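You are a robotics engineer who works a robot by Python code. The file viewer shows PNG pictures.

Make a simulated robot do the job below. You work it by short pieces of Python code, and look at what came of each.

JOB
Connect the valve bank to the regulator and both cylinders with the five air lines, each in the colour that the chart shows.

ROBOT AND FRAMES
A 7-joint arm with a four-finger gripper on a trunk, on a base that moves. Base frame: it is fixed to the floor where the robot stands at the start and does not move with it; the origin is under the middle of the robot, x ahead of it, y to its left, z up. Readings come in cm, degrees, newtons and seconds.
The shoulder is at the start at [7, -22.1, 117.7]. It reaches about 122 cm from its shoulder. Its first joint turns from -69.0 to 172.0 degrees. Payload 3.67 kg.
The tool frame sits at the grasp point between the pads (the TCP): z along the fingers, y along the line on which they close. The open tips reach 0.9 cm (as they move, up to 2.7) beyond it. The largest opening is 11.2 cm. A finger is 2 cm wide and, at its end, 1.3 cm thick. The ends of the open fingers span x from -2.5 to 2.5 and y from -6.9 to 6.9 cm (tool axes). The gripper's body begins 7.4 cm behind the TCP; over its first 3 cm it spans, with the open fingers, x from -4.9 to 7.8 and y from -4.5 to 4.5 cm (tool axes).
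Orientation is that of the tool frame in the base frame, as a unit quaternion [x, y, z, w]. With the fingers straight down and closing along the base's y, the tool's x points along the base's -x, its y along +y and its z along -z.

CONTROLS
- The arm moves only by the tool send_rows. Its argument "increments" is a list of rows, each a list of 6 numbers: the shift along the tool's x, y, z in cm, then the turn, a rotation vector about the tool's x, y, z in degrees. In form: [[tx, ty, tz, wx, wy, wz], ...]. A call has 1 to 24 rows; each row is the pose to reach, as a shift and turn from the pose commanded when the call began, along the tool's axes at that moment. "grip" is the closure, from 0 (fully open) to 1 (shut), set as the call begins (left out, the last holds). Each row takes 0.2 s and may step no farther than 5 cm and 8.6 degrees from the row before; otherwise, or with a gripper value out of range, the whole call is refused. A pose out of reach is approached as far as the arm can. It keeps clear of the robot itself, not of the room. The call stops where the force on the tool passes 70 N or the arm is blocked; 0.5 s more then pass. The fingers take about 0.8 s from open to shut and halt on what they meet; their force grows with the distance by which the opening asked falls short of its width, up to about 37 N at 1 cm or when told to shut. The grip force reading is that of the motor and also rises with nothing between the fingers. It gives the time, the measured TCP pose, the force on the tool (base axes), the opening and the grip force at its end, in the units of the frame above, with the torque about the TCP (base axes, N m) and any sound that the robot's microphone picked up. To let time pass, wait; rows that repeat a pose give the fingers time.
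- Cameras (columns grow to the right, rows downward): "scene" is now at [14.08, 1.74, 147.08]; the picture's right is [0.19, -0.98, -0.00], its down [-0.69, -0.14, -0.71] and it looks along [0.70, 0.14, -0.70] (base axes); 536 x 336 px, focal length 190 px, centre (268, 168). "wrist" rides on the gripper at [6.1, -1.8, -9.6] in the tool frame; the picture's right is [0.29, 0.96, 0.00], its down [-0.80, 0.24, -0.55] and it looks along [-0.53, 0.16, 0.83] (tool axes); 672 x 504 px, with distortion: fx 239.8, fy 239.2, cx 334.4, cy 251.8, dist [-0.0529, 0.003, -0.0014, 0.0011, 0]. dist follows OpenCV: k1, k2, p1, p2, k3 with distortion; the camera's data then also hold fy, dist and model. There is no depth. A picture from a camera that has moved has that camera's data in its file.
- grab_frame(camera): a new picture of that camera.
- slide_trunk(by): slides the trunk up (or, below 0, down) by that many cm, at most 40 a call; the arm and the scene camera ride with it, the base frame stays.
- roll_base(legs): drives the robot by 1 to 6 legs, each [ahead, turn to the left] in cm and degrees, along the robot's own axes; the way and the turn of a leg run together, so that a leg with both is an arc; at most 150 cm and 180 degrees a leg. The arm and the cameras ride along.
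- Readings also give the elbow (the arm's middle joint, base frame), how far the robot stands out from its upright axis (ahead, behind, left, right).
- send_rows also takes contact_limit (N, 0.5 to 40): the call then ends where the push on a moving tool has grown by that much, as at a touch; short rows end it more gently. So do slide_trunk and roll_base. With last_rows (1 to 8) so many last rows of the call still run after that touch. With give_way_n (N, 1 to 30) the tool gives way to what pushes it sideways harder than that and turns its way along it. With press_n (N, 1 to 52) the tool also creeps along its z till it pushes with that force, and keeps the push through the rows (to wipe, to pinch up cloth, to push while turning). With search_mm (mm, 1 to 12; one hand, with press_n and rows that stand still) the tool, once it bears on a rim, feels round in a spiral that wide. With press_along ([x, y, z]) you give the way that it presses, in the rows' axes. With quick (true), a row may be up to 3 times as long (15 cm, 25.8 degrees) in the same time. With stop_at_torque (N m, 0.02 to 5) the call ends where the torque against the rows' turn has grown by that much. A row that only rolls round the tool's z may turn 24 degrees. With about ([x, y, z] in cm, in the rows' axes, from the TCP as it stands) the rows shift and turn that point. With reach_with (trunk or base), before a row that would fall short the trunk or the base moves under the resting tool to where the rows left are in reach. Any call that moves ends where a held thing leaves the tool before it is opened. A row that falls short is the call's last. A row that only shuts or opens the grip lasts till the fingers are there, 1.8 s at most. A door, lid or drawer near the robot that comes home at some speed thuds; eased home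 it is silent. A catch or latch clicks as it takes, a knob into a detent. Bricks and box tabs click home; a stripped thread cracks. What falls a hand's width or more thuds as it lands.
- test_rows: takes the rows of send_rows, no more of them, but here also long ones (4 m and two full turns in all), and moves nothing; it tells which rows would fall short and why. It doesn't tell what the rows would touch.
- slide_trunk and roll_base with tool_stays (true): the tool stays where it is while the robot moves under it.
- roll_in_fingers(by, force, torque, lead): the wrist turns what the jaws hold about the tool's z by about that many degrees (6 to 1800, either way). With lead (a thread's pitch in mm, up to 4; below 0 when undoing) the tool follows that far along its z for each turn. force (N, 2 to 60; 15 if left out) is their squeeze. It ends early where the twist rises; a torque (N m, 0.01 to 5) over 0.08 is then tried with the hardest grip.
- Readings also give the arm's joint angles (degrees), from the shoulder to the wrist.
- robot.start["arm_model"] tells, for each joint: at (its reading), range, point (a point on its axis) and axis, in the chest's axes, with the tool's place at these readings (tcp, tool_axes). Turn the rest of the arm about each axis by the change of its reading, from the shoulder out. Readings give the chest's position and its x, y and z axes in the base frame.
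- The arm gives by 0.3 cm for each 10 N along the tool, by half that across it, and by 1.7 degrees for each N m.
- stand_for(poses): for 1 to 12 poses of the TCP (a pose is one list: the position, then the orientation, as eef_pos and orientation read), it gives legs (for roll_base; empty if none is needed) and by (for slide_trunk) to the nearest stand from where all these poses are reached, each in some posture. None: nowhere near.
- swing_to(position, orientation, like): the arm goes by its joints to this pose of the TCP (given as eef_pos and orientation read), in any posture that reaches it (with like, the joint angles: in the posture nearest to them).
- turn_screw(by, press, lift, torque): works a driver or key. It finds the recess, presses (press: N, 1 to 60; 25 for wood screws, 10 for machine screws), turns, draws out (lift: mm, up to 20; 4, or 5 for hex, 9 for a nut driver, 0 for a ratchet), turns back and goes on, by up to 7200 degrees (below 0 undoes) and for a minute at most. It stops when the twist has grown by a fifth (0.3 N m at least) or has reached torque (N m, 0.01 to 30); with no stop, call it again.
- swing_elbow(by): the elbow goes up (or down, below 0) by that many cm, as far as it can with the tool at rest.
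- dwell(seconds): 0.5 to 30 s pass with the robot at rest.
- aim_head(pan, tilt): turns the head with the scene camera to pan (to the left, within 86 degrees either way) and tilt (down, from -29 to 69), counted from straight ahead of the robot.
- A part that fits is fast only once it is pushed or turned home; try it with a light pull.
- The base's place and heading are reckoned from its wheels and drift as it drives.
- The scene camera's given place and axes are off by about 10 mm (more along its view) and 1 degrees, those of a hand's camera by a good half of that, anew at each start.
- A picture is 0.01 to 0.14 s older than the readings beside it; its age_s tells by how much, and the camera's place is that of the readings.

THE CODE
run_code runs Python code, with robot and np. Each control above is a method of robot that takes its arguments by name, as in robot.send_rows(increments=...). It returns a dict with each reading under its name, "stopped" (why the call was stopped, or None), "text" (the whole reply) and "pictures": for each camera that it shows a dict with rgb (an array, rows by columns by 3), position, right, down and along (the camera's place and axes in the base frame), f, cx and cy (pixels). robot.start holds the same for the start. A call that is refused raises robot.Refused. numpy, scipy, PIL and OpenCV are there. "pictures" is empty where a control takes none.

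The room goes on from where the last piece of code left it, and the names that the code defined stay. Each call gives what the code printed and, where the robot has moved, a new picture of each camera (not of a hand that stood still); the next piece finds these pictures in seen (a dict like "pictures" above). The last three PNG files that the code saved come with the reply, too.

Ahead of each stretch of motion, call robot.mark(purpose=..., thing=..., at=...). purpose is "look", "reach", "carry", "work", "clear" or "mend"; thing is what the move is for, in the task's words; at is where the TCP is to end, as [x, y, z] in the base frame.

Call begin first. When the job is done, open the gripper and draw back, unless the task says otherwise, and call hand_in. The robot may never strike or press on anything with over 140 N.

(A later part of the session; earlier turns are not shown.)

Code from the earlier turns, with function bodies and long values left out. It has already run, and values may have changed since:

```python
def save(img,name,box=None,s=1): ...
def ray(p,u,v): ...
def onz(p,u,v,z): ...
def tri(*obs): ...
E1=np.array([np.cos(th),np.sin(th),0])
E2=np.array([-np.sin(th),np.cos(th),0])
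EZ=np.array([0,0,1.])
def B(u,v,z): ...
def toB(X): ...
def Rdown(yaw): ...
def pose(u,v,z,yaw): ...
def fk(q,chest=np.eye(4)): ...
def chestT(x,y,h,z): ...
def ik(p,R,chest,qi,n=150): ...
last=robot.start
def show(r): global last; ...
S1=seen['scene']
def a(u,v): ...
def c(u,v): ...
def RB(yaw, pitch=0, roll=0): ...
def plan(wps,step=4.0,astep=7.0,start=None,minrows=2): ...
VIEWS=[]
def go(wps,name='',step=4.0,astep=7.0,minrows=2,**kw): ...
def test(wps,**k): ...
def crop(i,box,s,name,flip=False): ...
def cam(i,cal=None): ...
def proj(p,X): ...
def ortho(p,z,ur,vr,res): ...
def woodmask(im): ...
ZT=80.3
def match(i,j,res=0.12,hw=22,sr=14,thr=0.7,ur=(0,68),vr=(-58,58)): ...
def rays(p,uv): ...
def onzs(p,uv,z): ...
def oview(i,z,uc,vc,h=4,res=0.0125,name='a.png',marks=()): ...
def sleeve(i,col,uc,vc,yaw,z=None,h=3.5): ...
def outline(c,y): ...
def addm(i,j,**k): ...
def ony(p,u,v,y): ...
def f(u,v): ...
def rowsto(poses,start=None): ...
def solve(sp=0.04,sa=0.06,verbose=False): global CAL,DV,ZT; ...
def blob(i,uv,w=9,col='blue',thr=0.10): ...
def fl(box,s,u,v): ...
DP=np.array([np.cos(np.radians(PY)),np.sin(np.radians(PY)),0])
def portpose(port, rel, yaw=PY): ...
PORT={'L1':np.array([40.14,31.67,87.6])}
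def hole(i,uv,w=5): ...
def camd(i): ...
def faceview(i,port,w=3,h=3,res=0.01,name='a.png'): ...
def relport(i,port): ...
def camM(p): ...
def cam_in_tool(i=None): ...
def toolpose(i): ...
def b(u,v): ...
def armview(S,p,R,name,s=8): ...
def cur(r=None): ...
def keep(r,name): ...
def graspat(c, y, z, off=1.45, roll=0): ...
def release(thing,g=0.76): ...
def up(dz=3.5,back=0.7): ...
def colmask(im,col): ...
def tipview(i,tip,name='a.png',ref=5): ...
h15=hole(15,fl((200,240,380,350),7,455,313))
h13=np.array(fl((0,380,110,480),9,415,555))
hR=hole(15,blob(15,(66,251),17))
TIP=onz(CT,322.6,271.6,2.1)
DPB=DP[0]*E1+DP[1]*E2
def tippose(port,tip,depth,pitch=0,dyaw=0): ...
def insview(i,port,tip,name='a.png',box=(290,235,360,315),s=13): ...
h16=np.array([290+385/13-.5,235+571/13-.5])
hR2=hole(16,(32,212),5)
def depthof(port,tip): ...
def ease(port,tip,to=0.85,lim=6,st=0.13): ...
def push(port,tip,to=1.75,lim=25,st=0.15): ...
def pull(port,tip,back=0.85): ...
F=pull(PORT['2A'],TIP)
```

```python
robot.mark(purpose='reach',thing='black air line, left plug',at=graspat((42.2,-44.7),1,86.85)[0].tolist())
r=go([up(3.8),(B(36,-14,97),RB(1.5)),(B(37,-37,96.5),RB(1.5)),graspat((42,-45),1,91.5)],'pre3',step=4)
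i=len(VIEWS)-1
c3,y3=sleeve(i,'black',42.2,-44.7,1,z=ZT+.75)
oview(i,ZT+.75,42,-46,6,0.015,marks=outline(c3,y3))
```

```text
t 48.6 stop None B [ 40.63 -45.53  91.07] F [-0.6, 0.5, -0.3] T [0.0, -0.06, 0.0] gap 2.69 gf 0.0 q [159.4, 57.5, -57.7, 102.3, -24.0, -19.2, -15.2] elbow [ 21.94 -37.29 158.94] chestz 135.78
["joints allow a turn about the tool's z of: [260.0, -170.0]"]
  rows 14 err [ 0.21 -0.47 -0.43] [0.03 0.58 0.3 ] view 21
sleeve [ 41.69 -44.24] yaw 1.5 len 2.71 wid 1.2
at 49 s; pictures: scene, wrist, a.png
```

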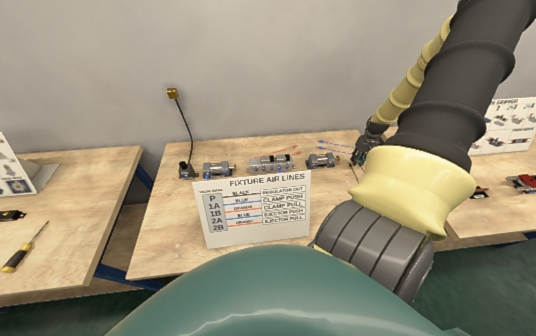

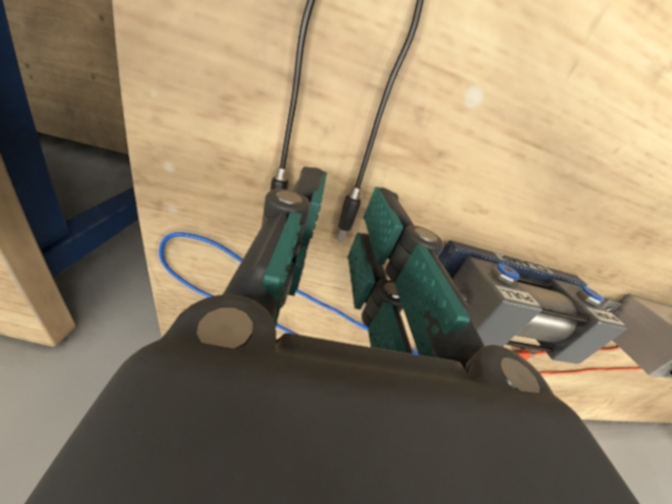

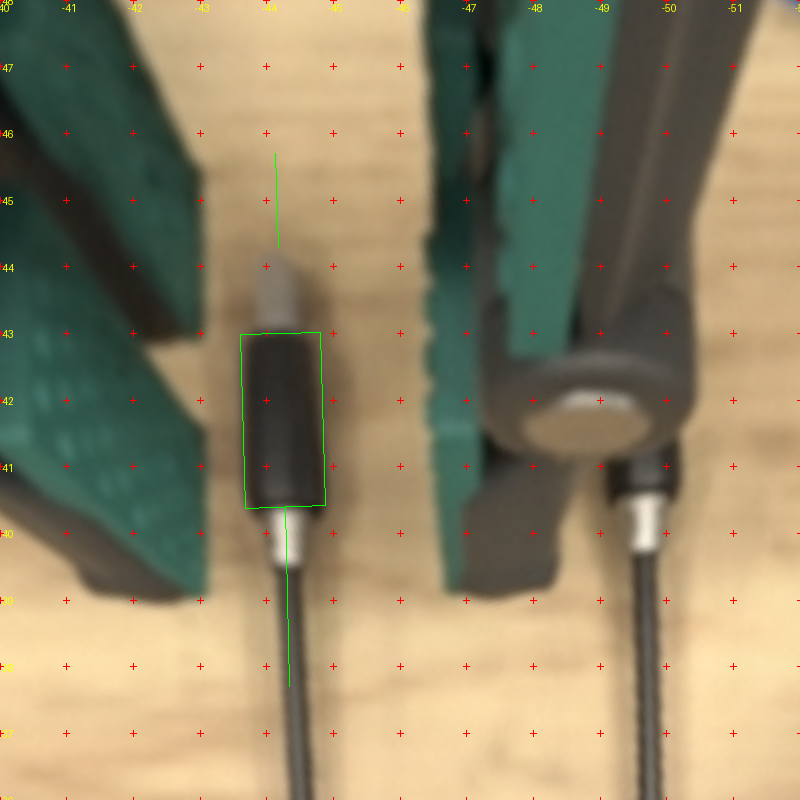

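```python
def descend(c,y,col,z=86.82,off=1.52,roll=0):
    p,R=graspat(c,y,z,off,roll);p0,R0=cur()
    wps=[(p+[0,0,min(2.0,(p0[2]-p[2])*0.55)],R),(p,R)]
    r=go(wps,'g',step=1.0,contact_limit=4)
    i=len(VIEWS)-1;c,y=sleeve(i,col,c[0],c[1],y,z=ZT+.75)
    rel=relport(i,np.r_[c,ZT+.6]);print('TCP',toB(cur()[0]),'sleeve in tool',rel)
    oview(i,ZT+.75,c[0],c[1],4,marks=outline(c,y));return c,y,rel
c3,y3,rel=descend(c3,y3,'black')
```

```text
t 51.5 stop None B [ 40.03 -43.96  87.31] F [-0.9, -0.4, 0.0] T [0.01, -0.02, 0.0] gap 2.69 gf 0.0 q [153.2, 59.1, -53.4, 103.2, -25.1, -14.1, -13.0] elbow [ 23.79 -36.69 155.98] chestz 135.88
["joints allow a turn about the tool's z of: [260.0, -180.0]"]
  rows 6 err [-0.23  0.27  0.49] [ 0.49 -0.16  0.15] view 22
sleeve [ 40.42 -43.28] yaw -22.8 len 5.21 wid 2.58
TCP [ 39.93 -43.82  87.29] sleeve in tool [-0.5   0.55  2.61]
at 51 s; pictures: scene, wrist, a.png
```

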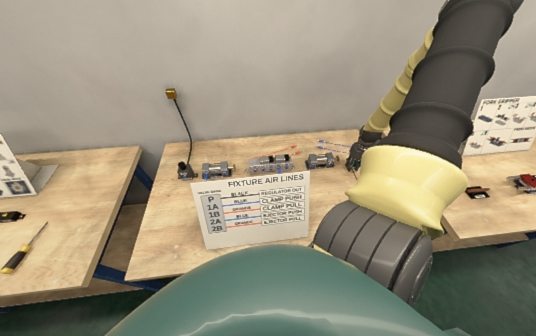

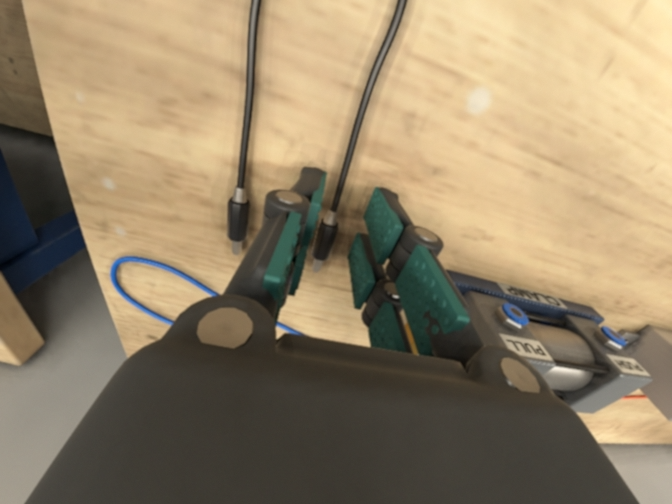

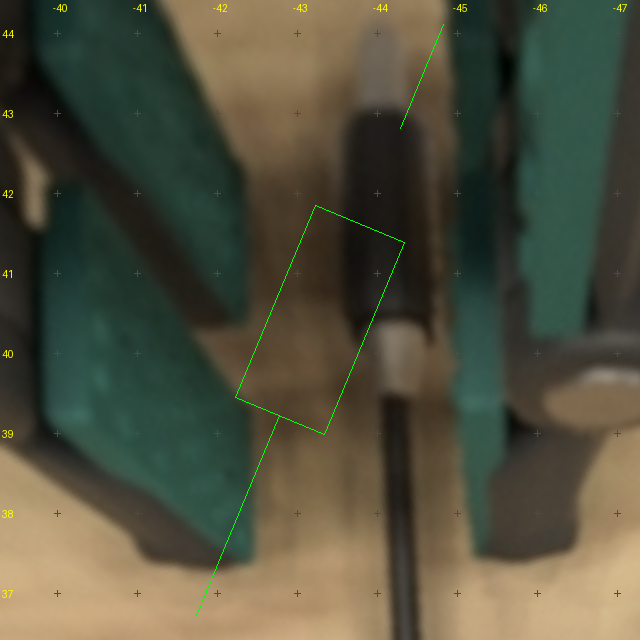

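```python
for k in ('robot x, y, heading','chest position','chest axes','head pan, tilt','trunk travel left (down, up)'): print(k,last[k])
g=robot.grab_frame(camera='wrist');print(g['text'])
print(toB(g['pictures']['wrist']['position']),toB(VIEWS[-1]['pic']['position']),toB(seen['wrist']['position']))
print(seen['scene']['position'],seen['scene']['along'],S1['position'],S1['along'])
for ij in ((21,22),(20,22),(15,22),(16,21)):
    m=match(*ij,thr=0.8,res=0.08,ur=(20,60),vr=(-58,0))[0]
    print(ij,len(m), np.median(m[:,4:6],0) if len(m) else None)
```

```text
robot x, y, heading [35.84, 17.49, 52.6]
chest position [37.56, 16.12, 135.88]
chest axes [[0.6117, 0.7911, -0.0001], [-0.791, 0.6116, 0.0181], [0.0144, -0.011, 0.9998]]
head pan, tilt [-42.0, 51.9]
trunk travel left (down, up) [-80.4, 3.6]
taken
[ 33.82 -45.73  96.95] [ 33.82 -45.73  96.95] [ 33.82 -45.73  96.95]
[ 49.3   21.22 164.  ] [ 0.6   0.12 -0.79] [ 47.01  23.05 163.88] [ 0.61  0.11 -0.79]
(21, 22) 52 [ 0.01 -0.07]
(20, 22) 6 [0.02 0.12]
(15, 22) 11 [-0.01  0.07]
(16, 21) 18 [0.1  0.04]
at 51 s; pictures: none, as the robot has not moved
```

```python
def settle_and_grip(c,y,z=86.82,off=1.52,roll=0,tol=0.13):
    for k in range(2):
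        p,R=graspat(c,y,z,off,roll);p0,R0=cur();e=R0.inv().apply(p-p0);print('off by',e)
        if abs(e[0])<0.15 and abs(e[1])<0.3 and -0.2<e[2]<tol: break
        r=show(robot.send_rows(increments=rowsto([(p0+(p-p0)*f_,R) for f_ in (0.4,0.75,1)]),contact_limit=4));keep(r,'adj')
        if r['stopped']: break
    r=show(robot.send_rows(increments=[[0,0,0,0,0,0]],grip=1));i=keep(r,'grip')
    rel=relport(i,np.r_[c,ZT+.6]);print('TCP',toB(cur()[0]),'sleeve',rel)
    tip=np.array([rel[0]-2.43,0.19,rel[2]]);tipview(i,tip);return tip
TIP=settle_and_grip(np.array([41.68,-44.14]),1.5);print(TIP)
```

```text
off by [-0.22 -0.37  0.47]
t 52.4 stop None B [ 40.25 -44.17  86.75] F [-0.2, 0.0, -0.7] T [-0.01, 0.04, 0.0] gap 2.69 gf 0.0 q [153.8, 60.2, -53.5, 102.2, -25.1, -14.9, -13.7] elbow [ 23.59 -37.49 155.82] chestz 135.88
["joints allow a turn about the tool's z of: [260.0, -180.0]"]
off by [ 0.13 -0.13  0.03]
t 53.0 stop None B [ 40.24 -44.29  86.72] F [-0.5, 0.6, -0.2] T [0.02, 0.02, 0.04] gap 1.21 gf 37.2 q [153.8, 60.1, -53.6, 102.3, -25.0, -14.8, -13.6] elbow [ 23.29 -37.   155.82] chestz 136.01
['mean force: [0.06, -0.14, 0.09]', "joints allow a turn about the tool's z of: [260.0, -180.0]"]
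TCP [ 40.29 -44.24  86.82] sleeve [-1.4   0.06  2.14]
[-3.83  0.19  2.14]
at 53 s; pictures: scene, wrist, a.png
```

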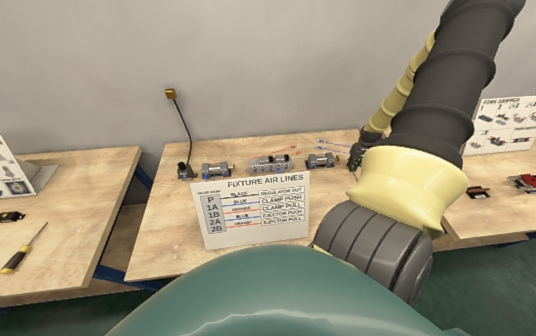

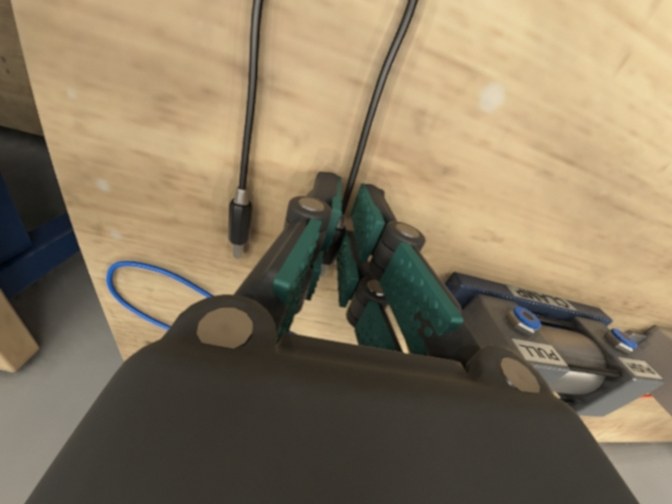

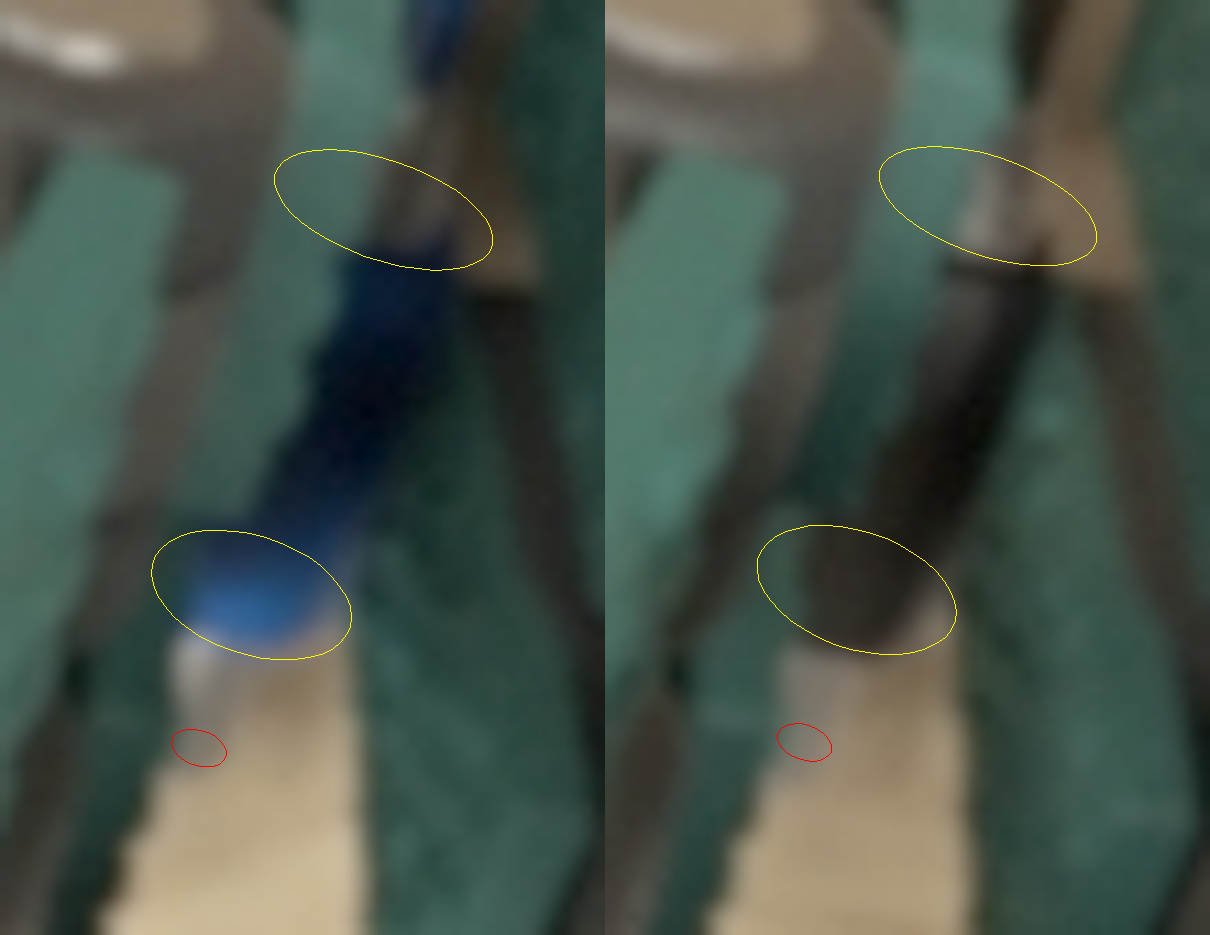

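```python
TIP=np.array([-3.96,0.19,2.12])
hg=hole(10,(466,293),4);hg8=hole(8,(461,299),4);print(hg,hg8,toB(onz(camd(10),*hg,88.1)),toB(onz(camd(8),*hg8,88.1)))
print(toB(tri((camd(10),*hg),(camd(1),40+913/3-.5,527/3-.5))[0]))
hr21=hole(21,(508,269),4);hr22=hole(22,(513,313),5);X,e=tri((camd(21),*hr21),(camd(22),*hr22));print('R2',toB(X),e,toB(onz(camd(22),*hr22,88.1)))
PORT['R2']=toB(onz(camd(22),*hr22,88.1));PORT['REG']=toB(onz(camd(10),*hg,88.1))
hp=hole(20,(481,297),4);PORT['P']=toB(onz(camd(20),*hp,88.1));print(PORT)
crop(10,(420,250,540,360),8,'a.png',True)
W1_=[(B(39,-44,91),RB(5)),(B(33,-35,96),RB(28)),(B(31,-15,96),RB(38)),(B(30.5,10,95),RB(38))]
test(W1_)
```

```text
[466.53 291.37] [461.64 297.29] [39.41 42.24 88.1 ] [39.47 42.38 88.1 ]
[39.81 42.31 87.86]
R2 [ 40.71 -32.54  88.28] [0.03 0.03] [ 40.85 -32.33  88.1 ]
{'L1': array([39.72, 31.83, 88.1 ]), 'L2': array([39.84, 22.73, 88.1 ]), '2A': array([40.41, -4.66, 88.05]), 'R1': array([ 40.64, -23.12,  88.1 ]), 'R2': array([ 40.85, -32.33,  88.1 ]), 'REG': array([39.41, 42.24, 88.1 ]), 'P': array([40.13,  7.23, 88.1 ])}
17 every row is in reach
at 53 s; pictures: scene, wrist, a.png
```

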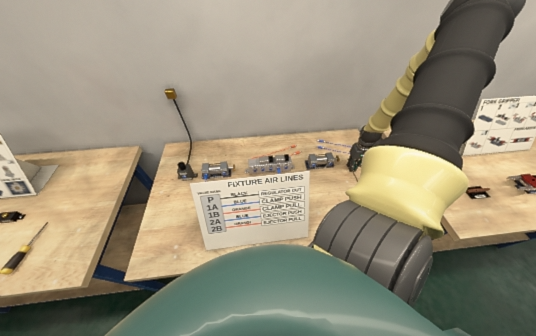

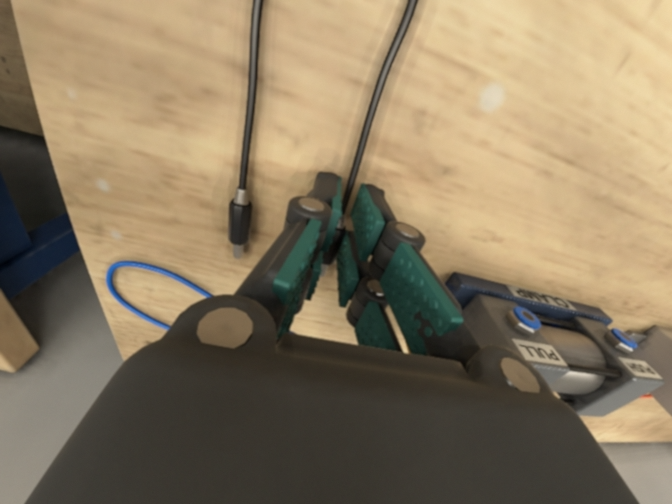

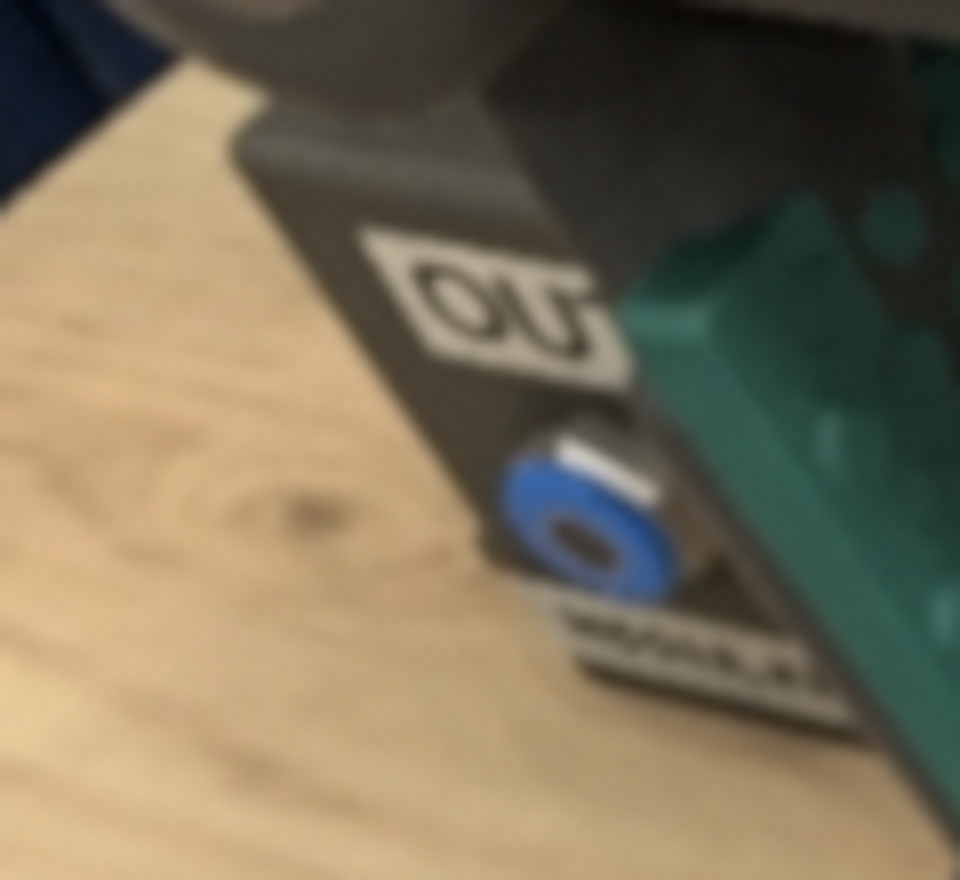

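```python
PY=1.15
DP=np.array([np.cos(np.radians(PY)),np.sin(np.radians(PY)),0]);NP=np.array([-DP[1],DP[0],0]);DPB=DP[0]*E1+DP[1]*E2
robot.mark(purpose='carry',thing='black air line to REGULATOR OUT',at=tippose(PORT['REG'],TIP,1.15)[0].tolist())
r=go(W1_,'carry3',step=4)
save(robot.grab_frame(camera='scene')['pictures']['scene']['rgb'],'a.png',(250,120,420,240),6)
```

```text
t 57.6 stop None B [30.09  9.99 94.7 ] F [0.9, 0.7, -0.6] T [-0.01, 0.01, -0.03] gap 1.21 gf 37.0 q [129.0, 11.2, -9.5, 127.9, -11.9, 0.0, -4.7] elbow [ 26.05   9.09 164.93] chestz 135.57
["joints allow a turn about the tool's z of: [350.0, -320.0]"]
  rows 17 err [-0.39 -0.13 -0.3 ] [ 0.51  0.   -0.26] view 25
at 58 s; pictures: scene, wrist, a.png
```

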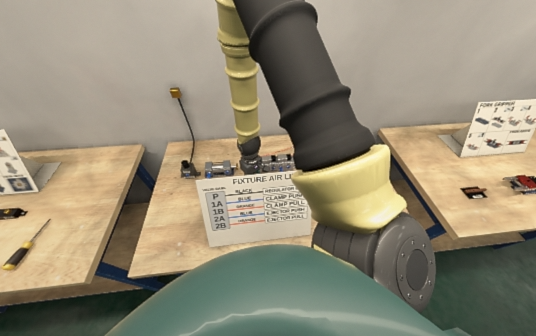

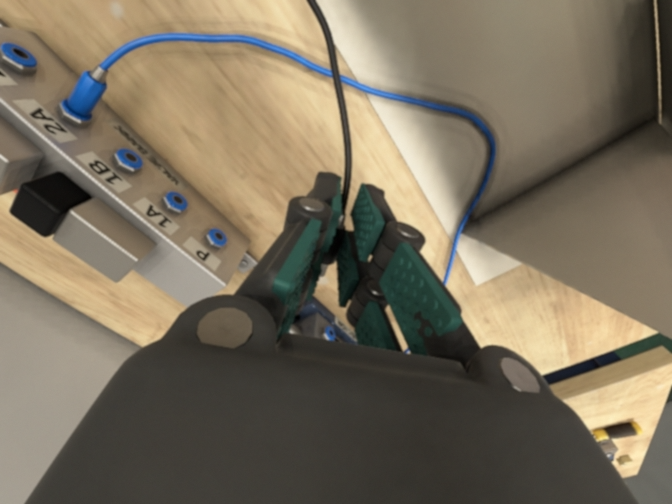

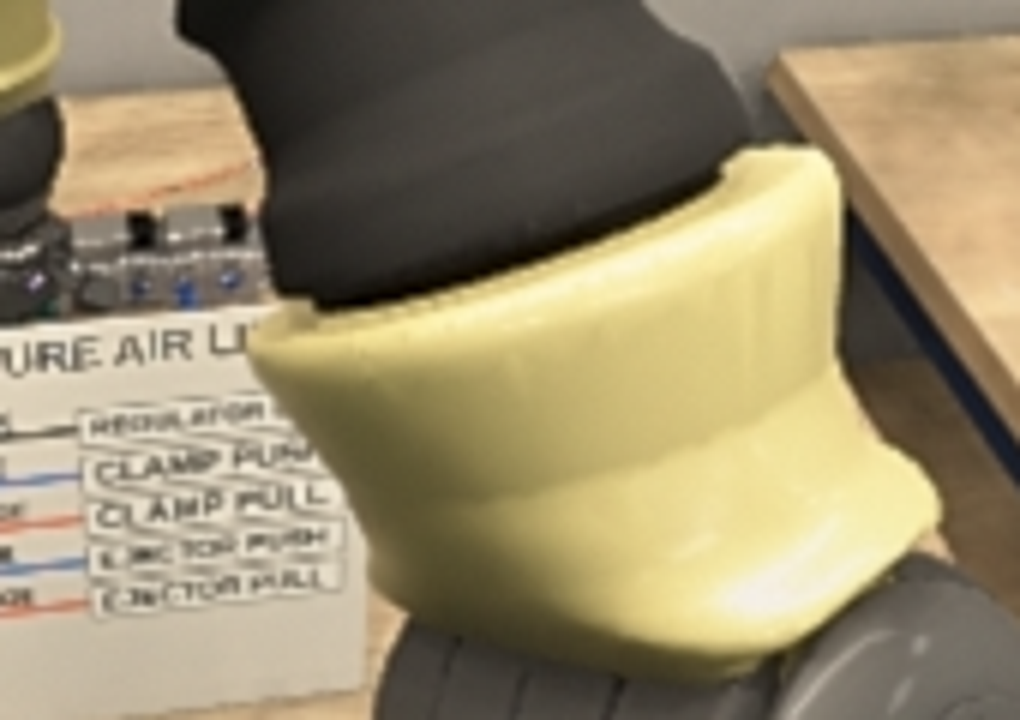

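```python
for n,uv in (('P',(215,236)),('1A',(174,200)),('1B',(128,157)),('2B',(17,54))):
    h=hole(25,uv,5);PORT[n]=toB(onz(camd(25),*h,88.1));print(n,h,PORT[n])
r=go([(B(35.5,22,96.5),RB(45)),(B(35.3,37,95.5),RB(25)),(B(33.8,41.6,92),RB(6)),tippose(PORT['REG'],TIP,-1.2)],'REGb',step=3,astep=6)
i=len(VIEWS)-1;addm(7,i,thr=0.8,res=0.06,ur=(20,42),vr=(20,58));addm(2,i,thr=0.8,res=0.08,ur=(20,42),vr=(20,58));solve(0.04,0.07);CT=cam_in_tool();insview(i,PORT['REG'],TIP)
tipview(i,TIP,'b.png',ref=24)
```

```text
P [218.06 235.35] [40.15  7.24 88.1 ]
1A [176.77 198.85] [40.23  3.22 88.1 ]
1B [129.89 156.48] [40.31 -0.77 88.1 ]
2B [18.2  52.07] [40.49 -8.82 88.1 ]
t 61.1 stop None B [34.25 42.04 90.3 ] F [0.2, 0.2, -0.7] T [0.01, -0.01, 0.0] gap 1.21 gf 37.0 q [117.4, -12.4, 0.3, 96.1, 15.6, -21.2, 31.7] elbow [ 16.86  29.53 155.68] chestz 135.57
["joints allow a turn about the tool's z of: [160.0, -270.0]"]
  rows 15 err [-0.03  0.09  0.08] [-0.32 -0.16  0.  ] view 26
(7, 26) 88
(2, 26) 36
CAL [-0.17  0.4  -0.55 -0.52 -0.02  0.36] ZT 84.072 sd [0.05 0.04 0.04 0.03 0.04 0.05 0.03] n 1181 rms px 0.139
tip - port: depth -1.23 left 0.10 up -0.06
at 61 s; pictures: scene, wrist, a.png, b.png
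```

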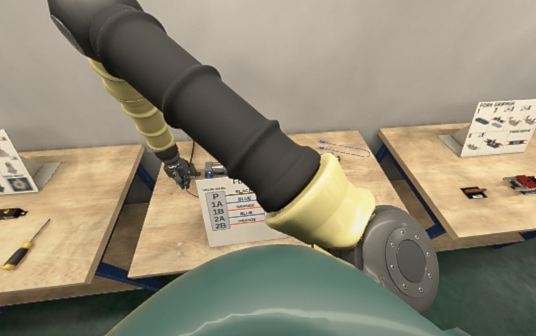

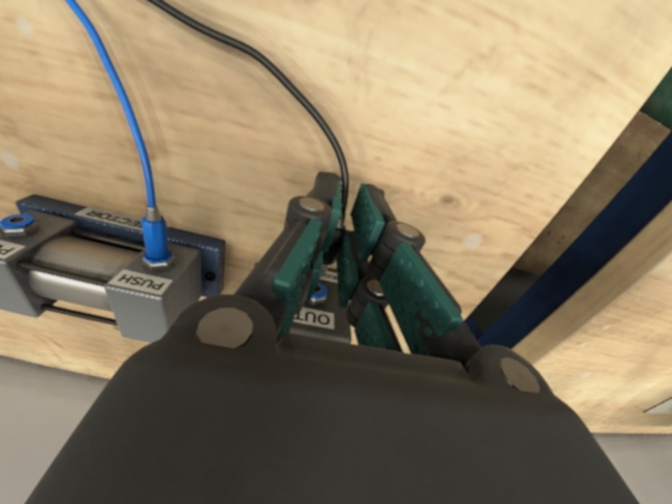

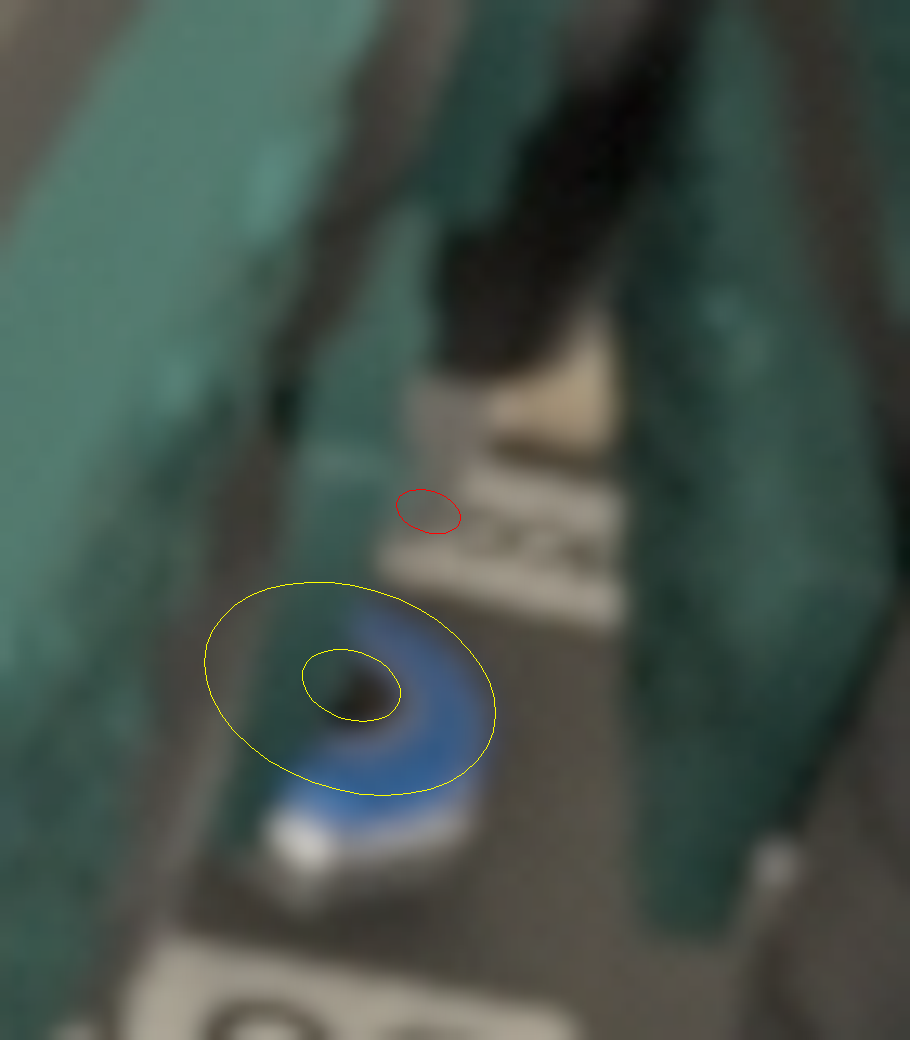

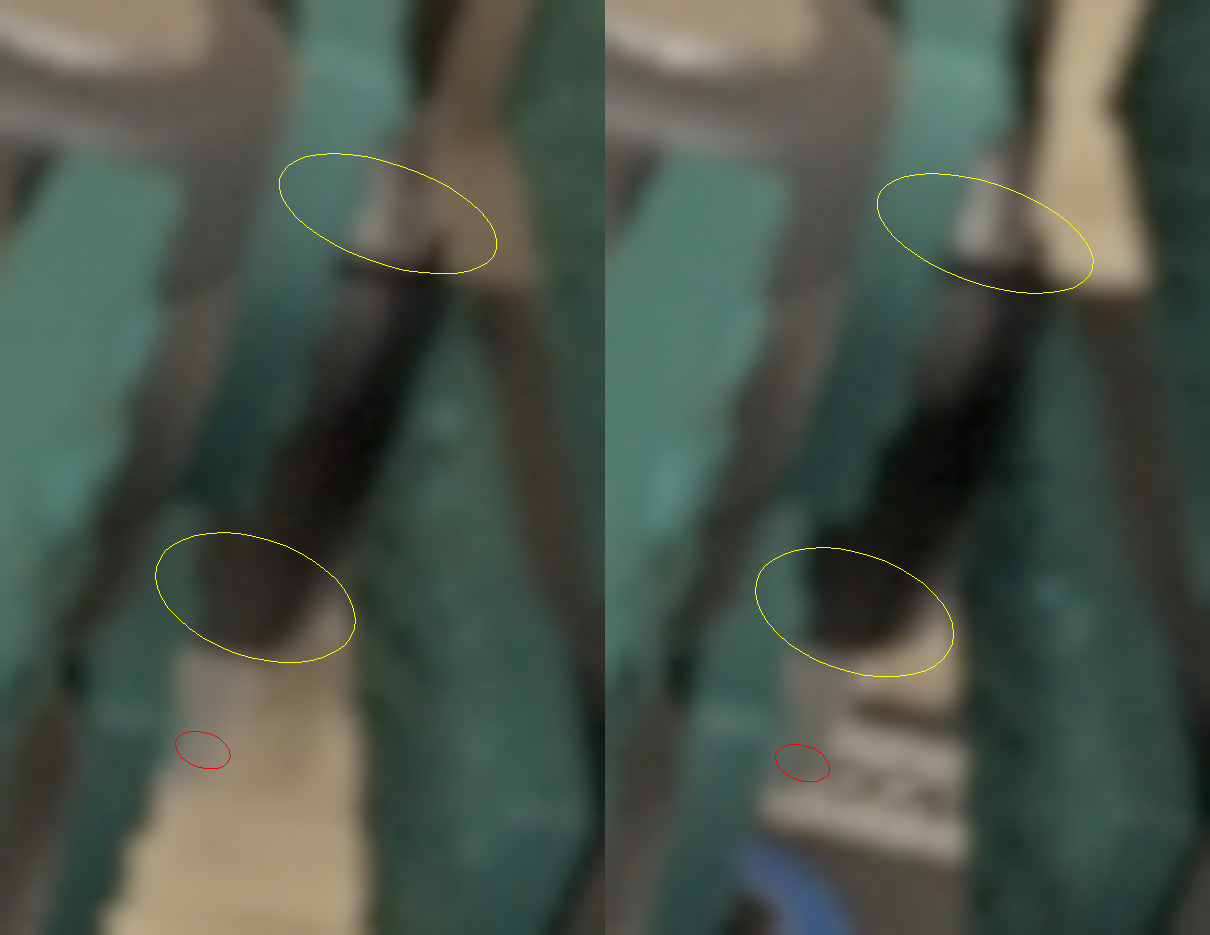

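```python
def fixport(name,i,zx,zy):
    h=np.array([290+zx/13-.5,235+zy/13-.5]);old=PORT[name];PORT[name]=toB(onz(camd(i),*h,88.1));print(old,'->',PORT[name])
def insert(name,tip,what):
    port=PORT[name];robot.mark(purpose='work',thing=what,at=tippose(port,tip,1.15)[0].tolist())
    r=ease(port,tip,st=0.16)
    d=depthof(port,tip)
    if d<0.28: print('not in the hole');return False
    snap='snap' in r['text']
    r=push(port,tip,st=0.18);snap=snap or 'snap' in r['text']
    if not snap: print('no snap');return False
    F=pull(port,tip)
    return F>2.5 and depthof(port,tip)>0.9
fixport('REG',26,355,696)
ok=insert('REG',TIP,'push black air line into REGULATOR OUT');print(ok)
if ok:
    i=release('black air line in REGULATOR OUT');crop(i,(285,200,385,330),5,'b.png',True)
```

```text
[39.41 42.24 88.1 ] -> [39.48 42.28 88.1 ]
t 64.2 stop stopped in row 13: the force on the tool changed by as much as was asked; the commanded pose now lies on the row's line, as far along as the tool got B [35.52 42.02 90.14] F [-1.3, 2.0, -2.5] T [0.04, 0.08, 0.12] gap 1.21 gf 37.0 q [116.8, -11.5, -0.2, 94.5, 15.1, -22.3, 31.1] elbow [ 17.98  29.11 155.36] chestz 135.53
["joints allow a turn about the tool's z of: [160.0, -260.0]", "stopped in row 13: the force on the tool changed by as much as was asked; the commanded pose now lies on the row's line, as far along as the tool got"]
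tip - port: depth 0.13 left 0.10 up -0.10
not in the hole
False
at 64 s; pictures: scene, wrist, a.png
```

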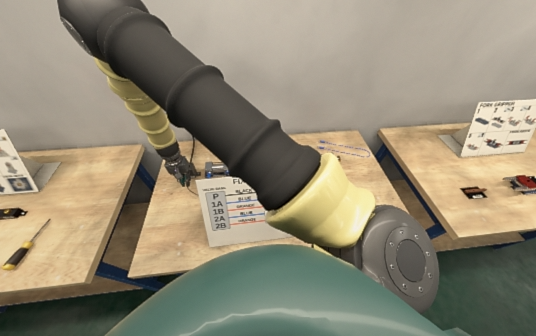

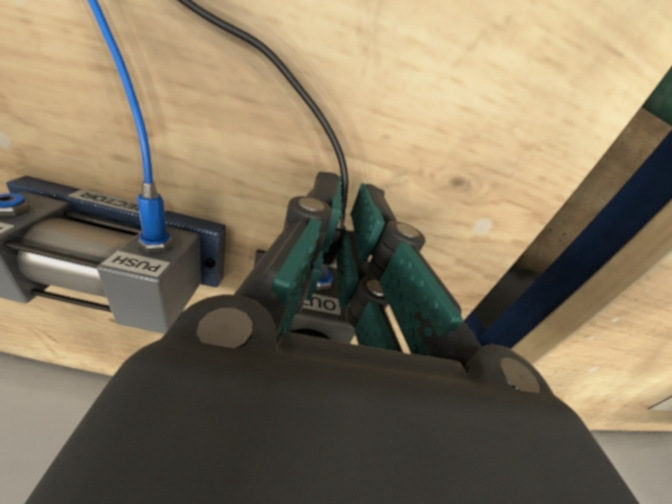

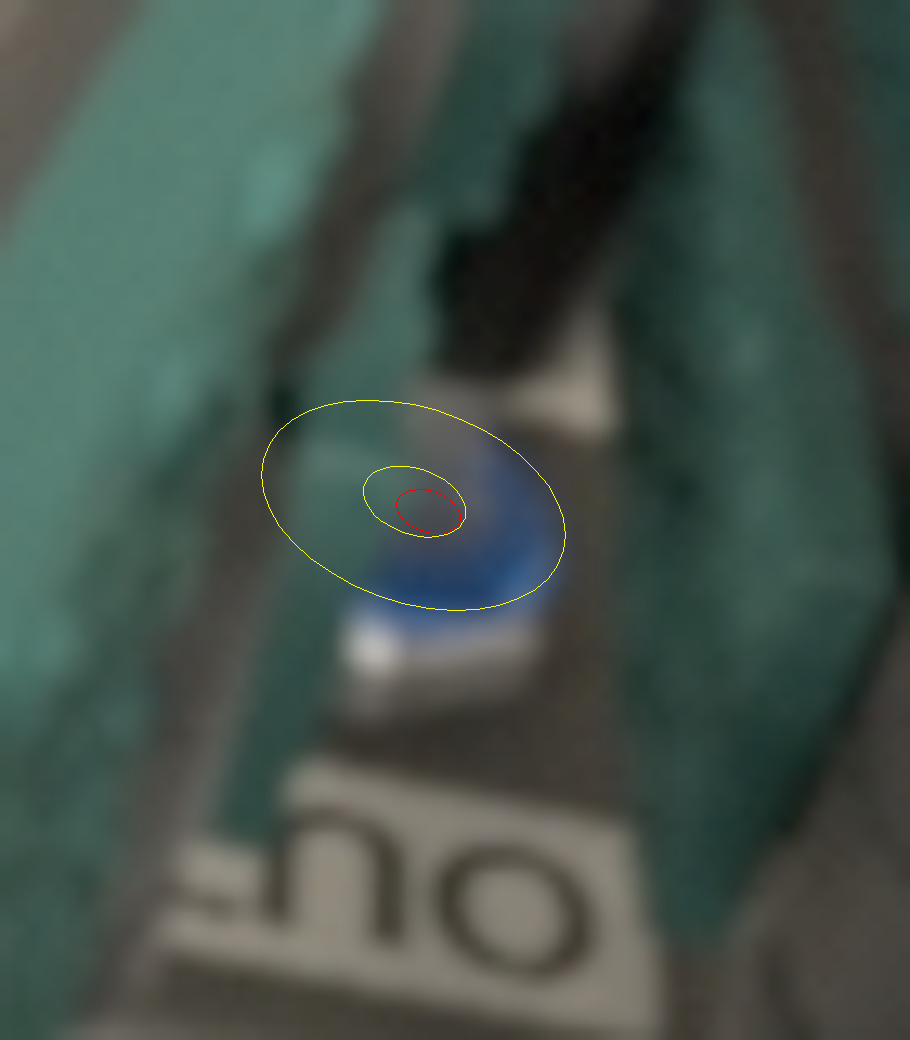

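```python
def nudge(port,tip,side,to=0.9,lim=8):
    p,R=cur();d0=depthof(port,tip);dt=R.inv().apply(DPB);s=R.inv().apply(side)
    rows=[np.r_[s+dt*x,0,0,0].round(3).tolist() for x in np.arange(0,to-d0+1e-6,0.13)]
    r=show(robot.send_rows(increments=rows,contact_limit=lim));i=keep(r,'nudge');insview(i,port,tip);return r
r=nudge(PORT['REG'],TIP,0.11*E2-0.11*EZ)
```

```text
t 65.7 stop None B [36.12 42.07 90.2 ] F [-4.4, -0.8, 1.3] T [0.03, 0.08, 0.04] gap 1.21 gf 37.3 q [116.5, -11.5, -0.5, 93.8, 15.0, -22.8, 31.1] elbow [ 18.07  29.19 155.2 ] chestz 135.53
["joints allow a turn about the tool's z of: [160.0, -260.0]"]
tip - port: depth 0.63 left 0.11 up -0.09
at 66 s; pictures: scene, wrist, a.png
```

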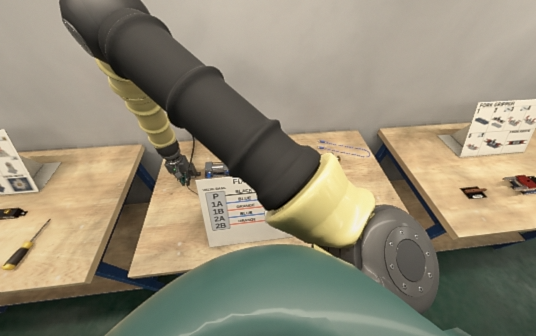

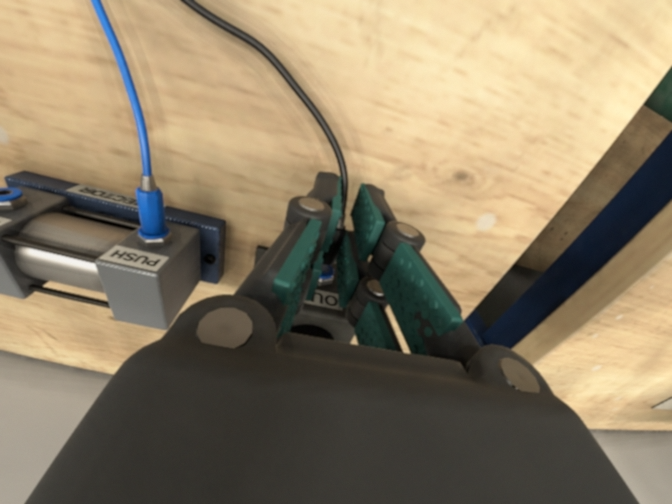

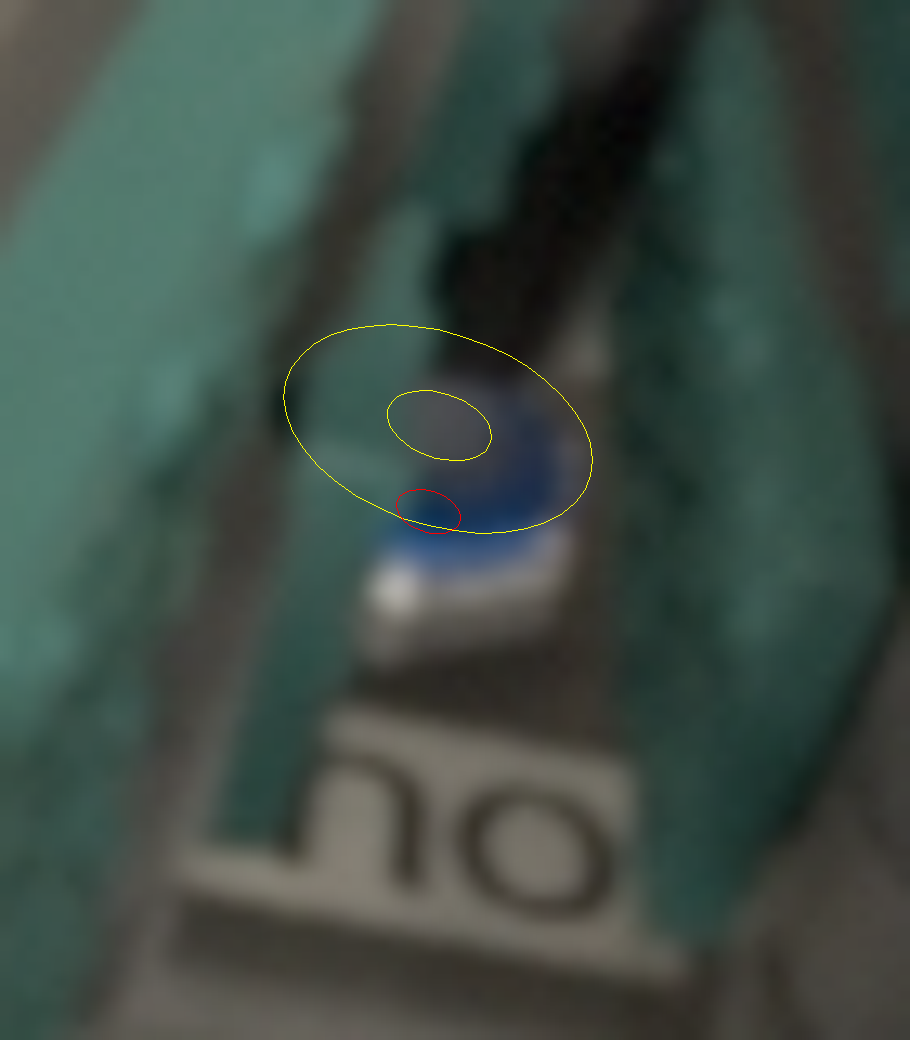

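```python
r=push(PORT['REG'],TIP,to=1.58,st=0.18)
if 'snap' in r['text']:
    F=pull(PORT['REG'],TIP)
    if F>2.5:
        i=release('black air line in REGULATOR OUT');crop(i,(285,200,385,330),5,'b.png',True)
```

```text
t 67.2 stop None B [36.69 42.26 90.13] F [-11.4, -2.2, 0.7] T [-0.06, 0.22, 0.07] gap 1.21 gf 36.6 q [116.1, -11.0, -0.7, 92.7, 14.8, -23.9, 30.9] elbow [ 18.3   29.01 154.54] chestz 135.66
["joints allow a turn about the tool's z of: [160.0, -260.0]", 'heard: snap']
tip - port: depth 1.31 left 0.14 up -0.10
t 68.1 stop None B [36.65 42.25 90.08] F [4.6, 4.0, -0.7] T [0.12, -0.1, 0.08] gap 1.21 gf 36.3 q [116.4, -11.4, -0.8, 93.5, 14.9, -22.6, 31.0] elbow [ 18.34  29.48 154.98] chestz 135.65
["joints allow a turn about the tool's z of: [160.0, -260.0]"]
pull 5.6 N depth 1.22
t 69.7 stop None B [36.78 42.01 90.27] F [0.0, -0.2, -0.5] T [-0.01, 0.02, -0.01] gap 2.7 gf 0.0 q [116.4, -11.3, -0.7, 93.4, 14.9, -22.7, 31.0] elbow [ 18.44  29.37 155.  ] chestz 135.66
['mean force: [-0.49, 0.15, 0.1]', "joints allow a turn about the tool's z of: [160.0, -260.0]"]
at 70 s; pictures: scene, wrist, a.png, b.png
```

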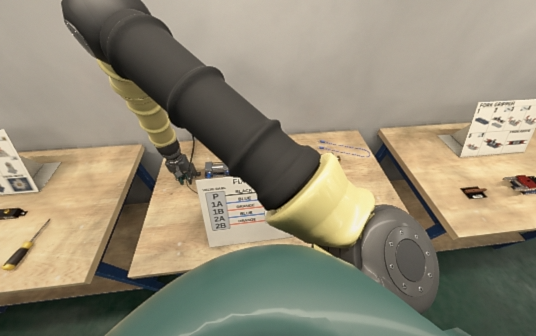

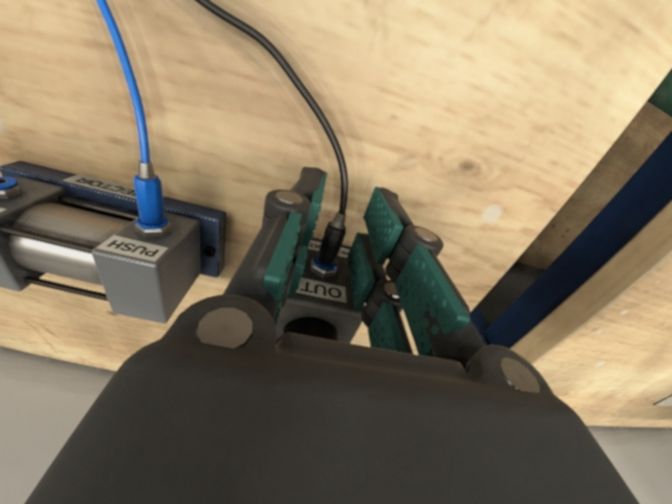

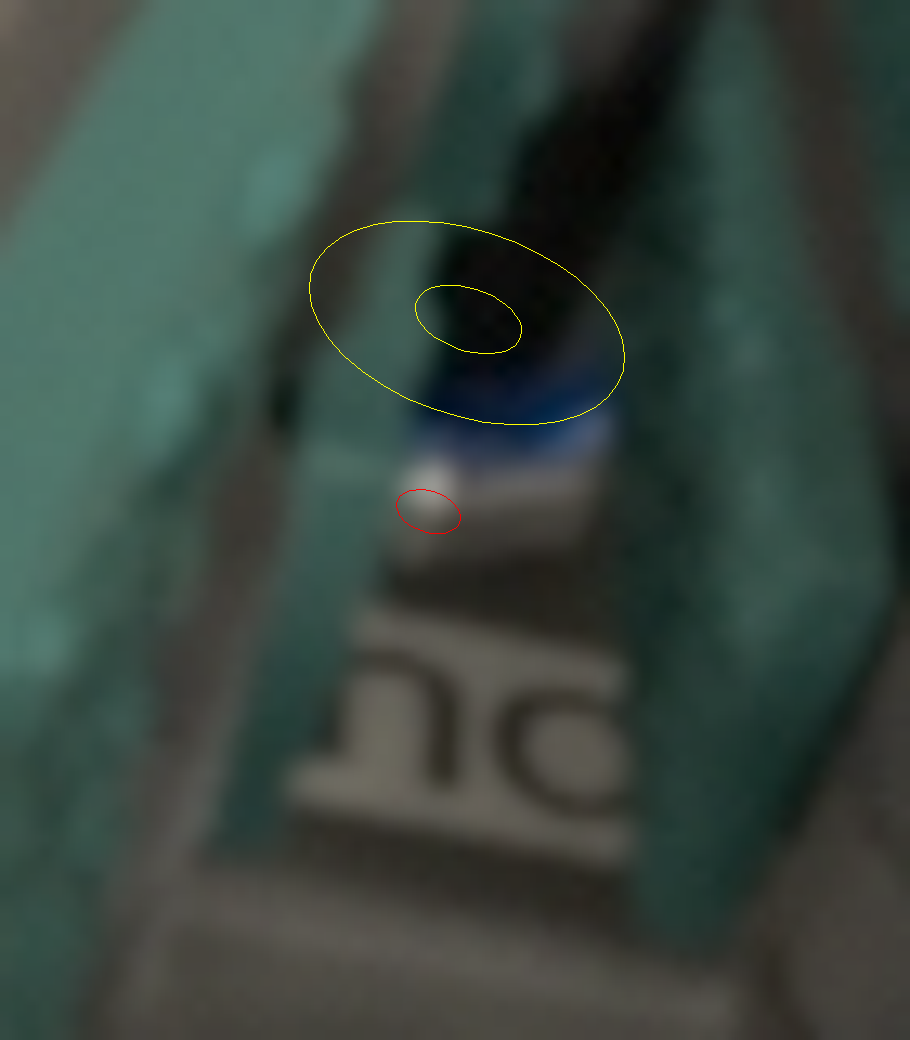

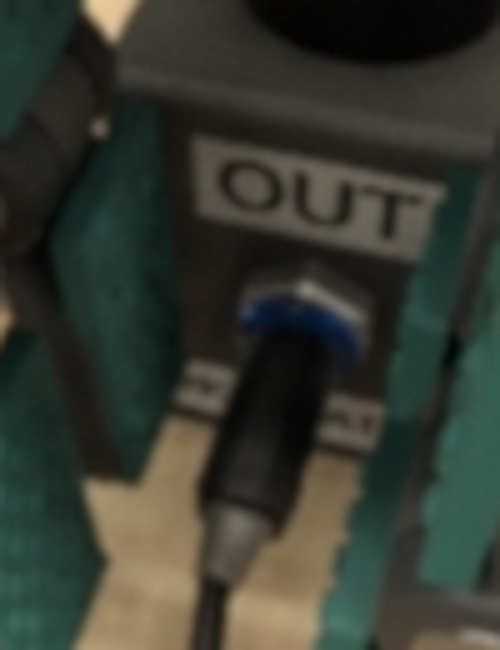

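```python
robot.mark(purpose='reach',thing='black air line, free plug',at=B(29,-10,86.8).tolist())
r=go([up(3.8,1.0),(B(33,33,97.5),RB(-15)),(B(32,8,98),RB(-60)),(B(31,-7,95),RB(-85))],'pre4',step=4,astep=7)
i=len(VIEWS)-1
oview(i,ZT+.6,30,-8,14,0.03)
```

```text
t 73.4 stop None B [30.7  -7.03 95.09] F [-0.5, 0.1, 0.4] T [-0.03, -0.02, 0.02] gap 2.7 gf 0.0 q [135.2, 27.7, -24.2, 131.0, 36.3, 1.9, 48.8] elbow [ 28.69  -7.27 165.25] chestz 135.68
["joints allow a turn about the tool's z of: [180.0, -350.0]"]
  rows 16 err [-0.28 -0.11  0.09] [ 0.63 -0.29 -0.09] view 32
at 73 s; pictures: scene, wrist, a.png
```

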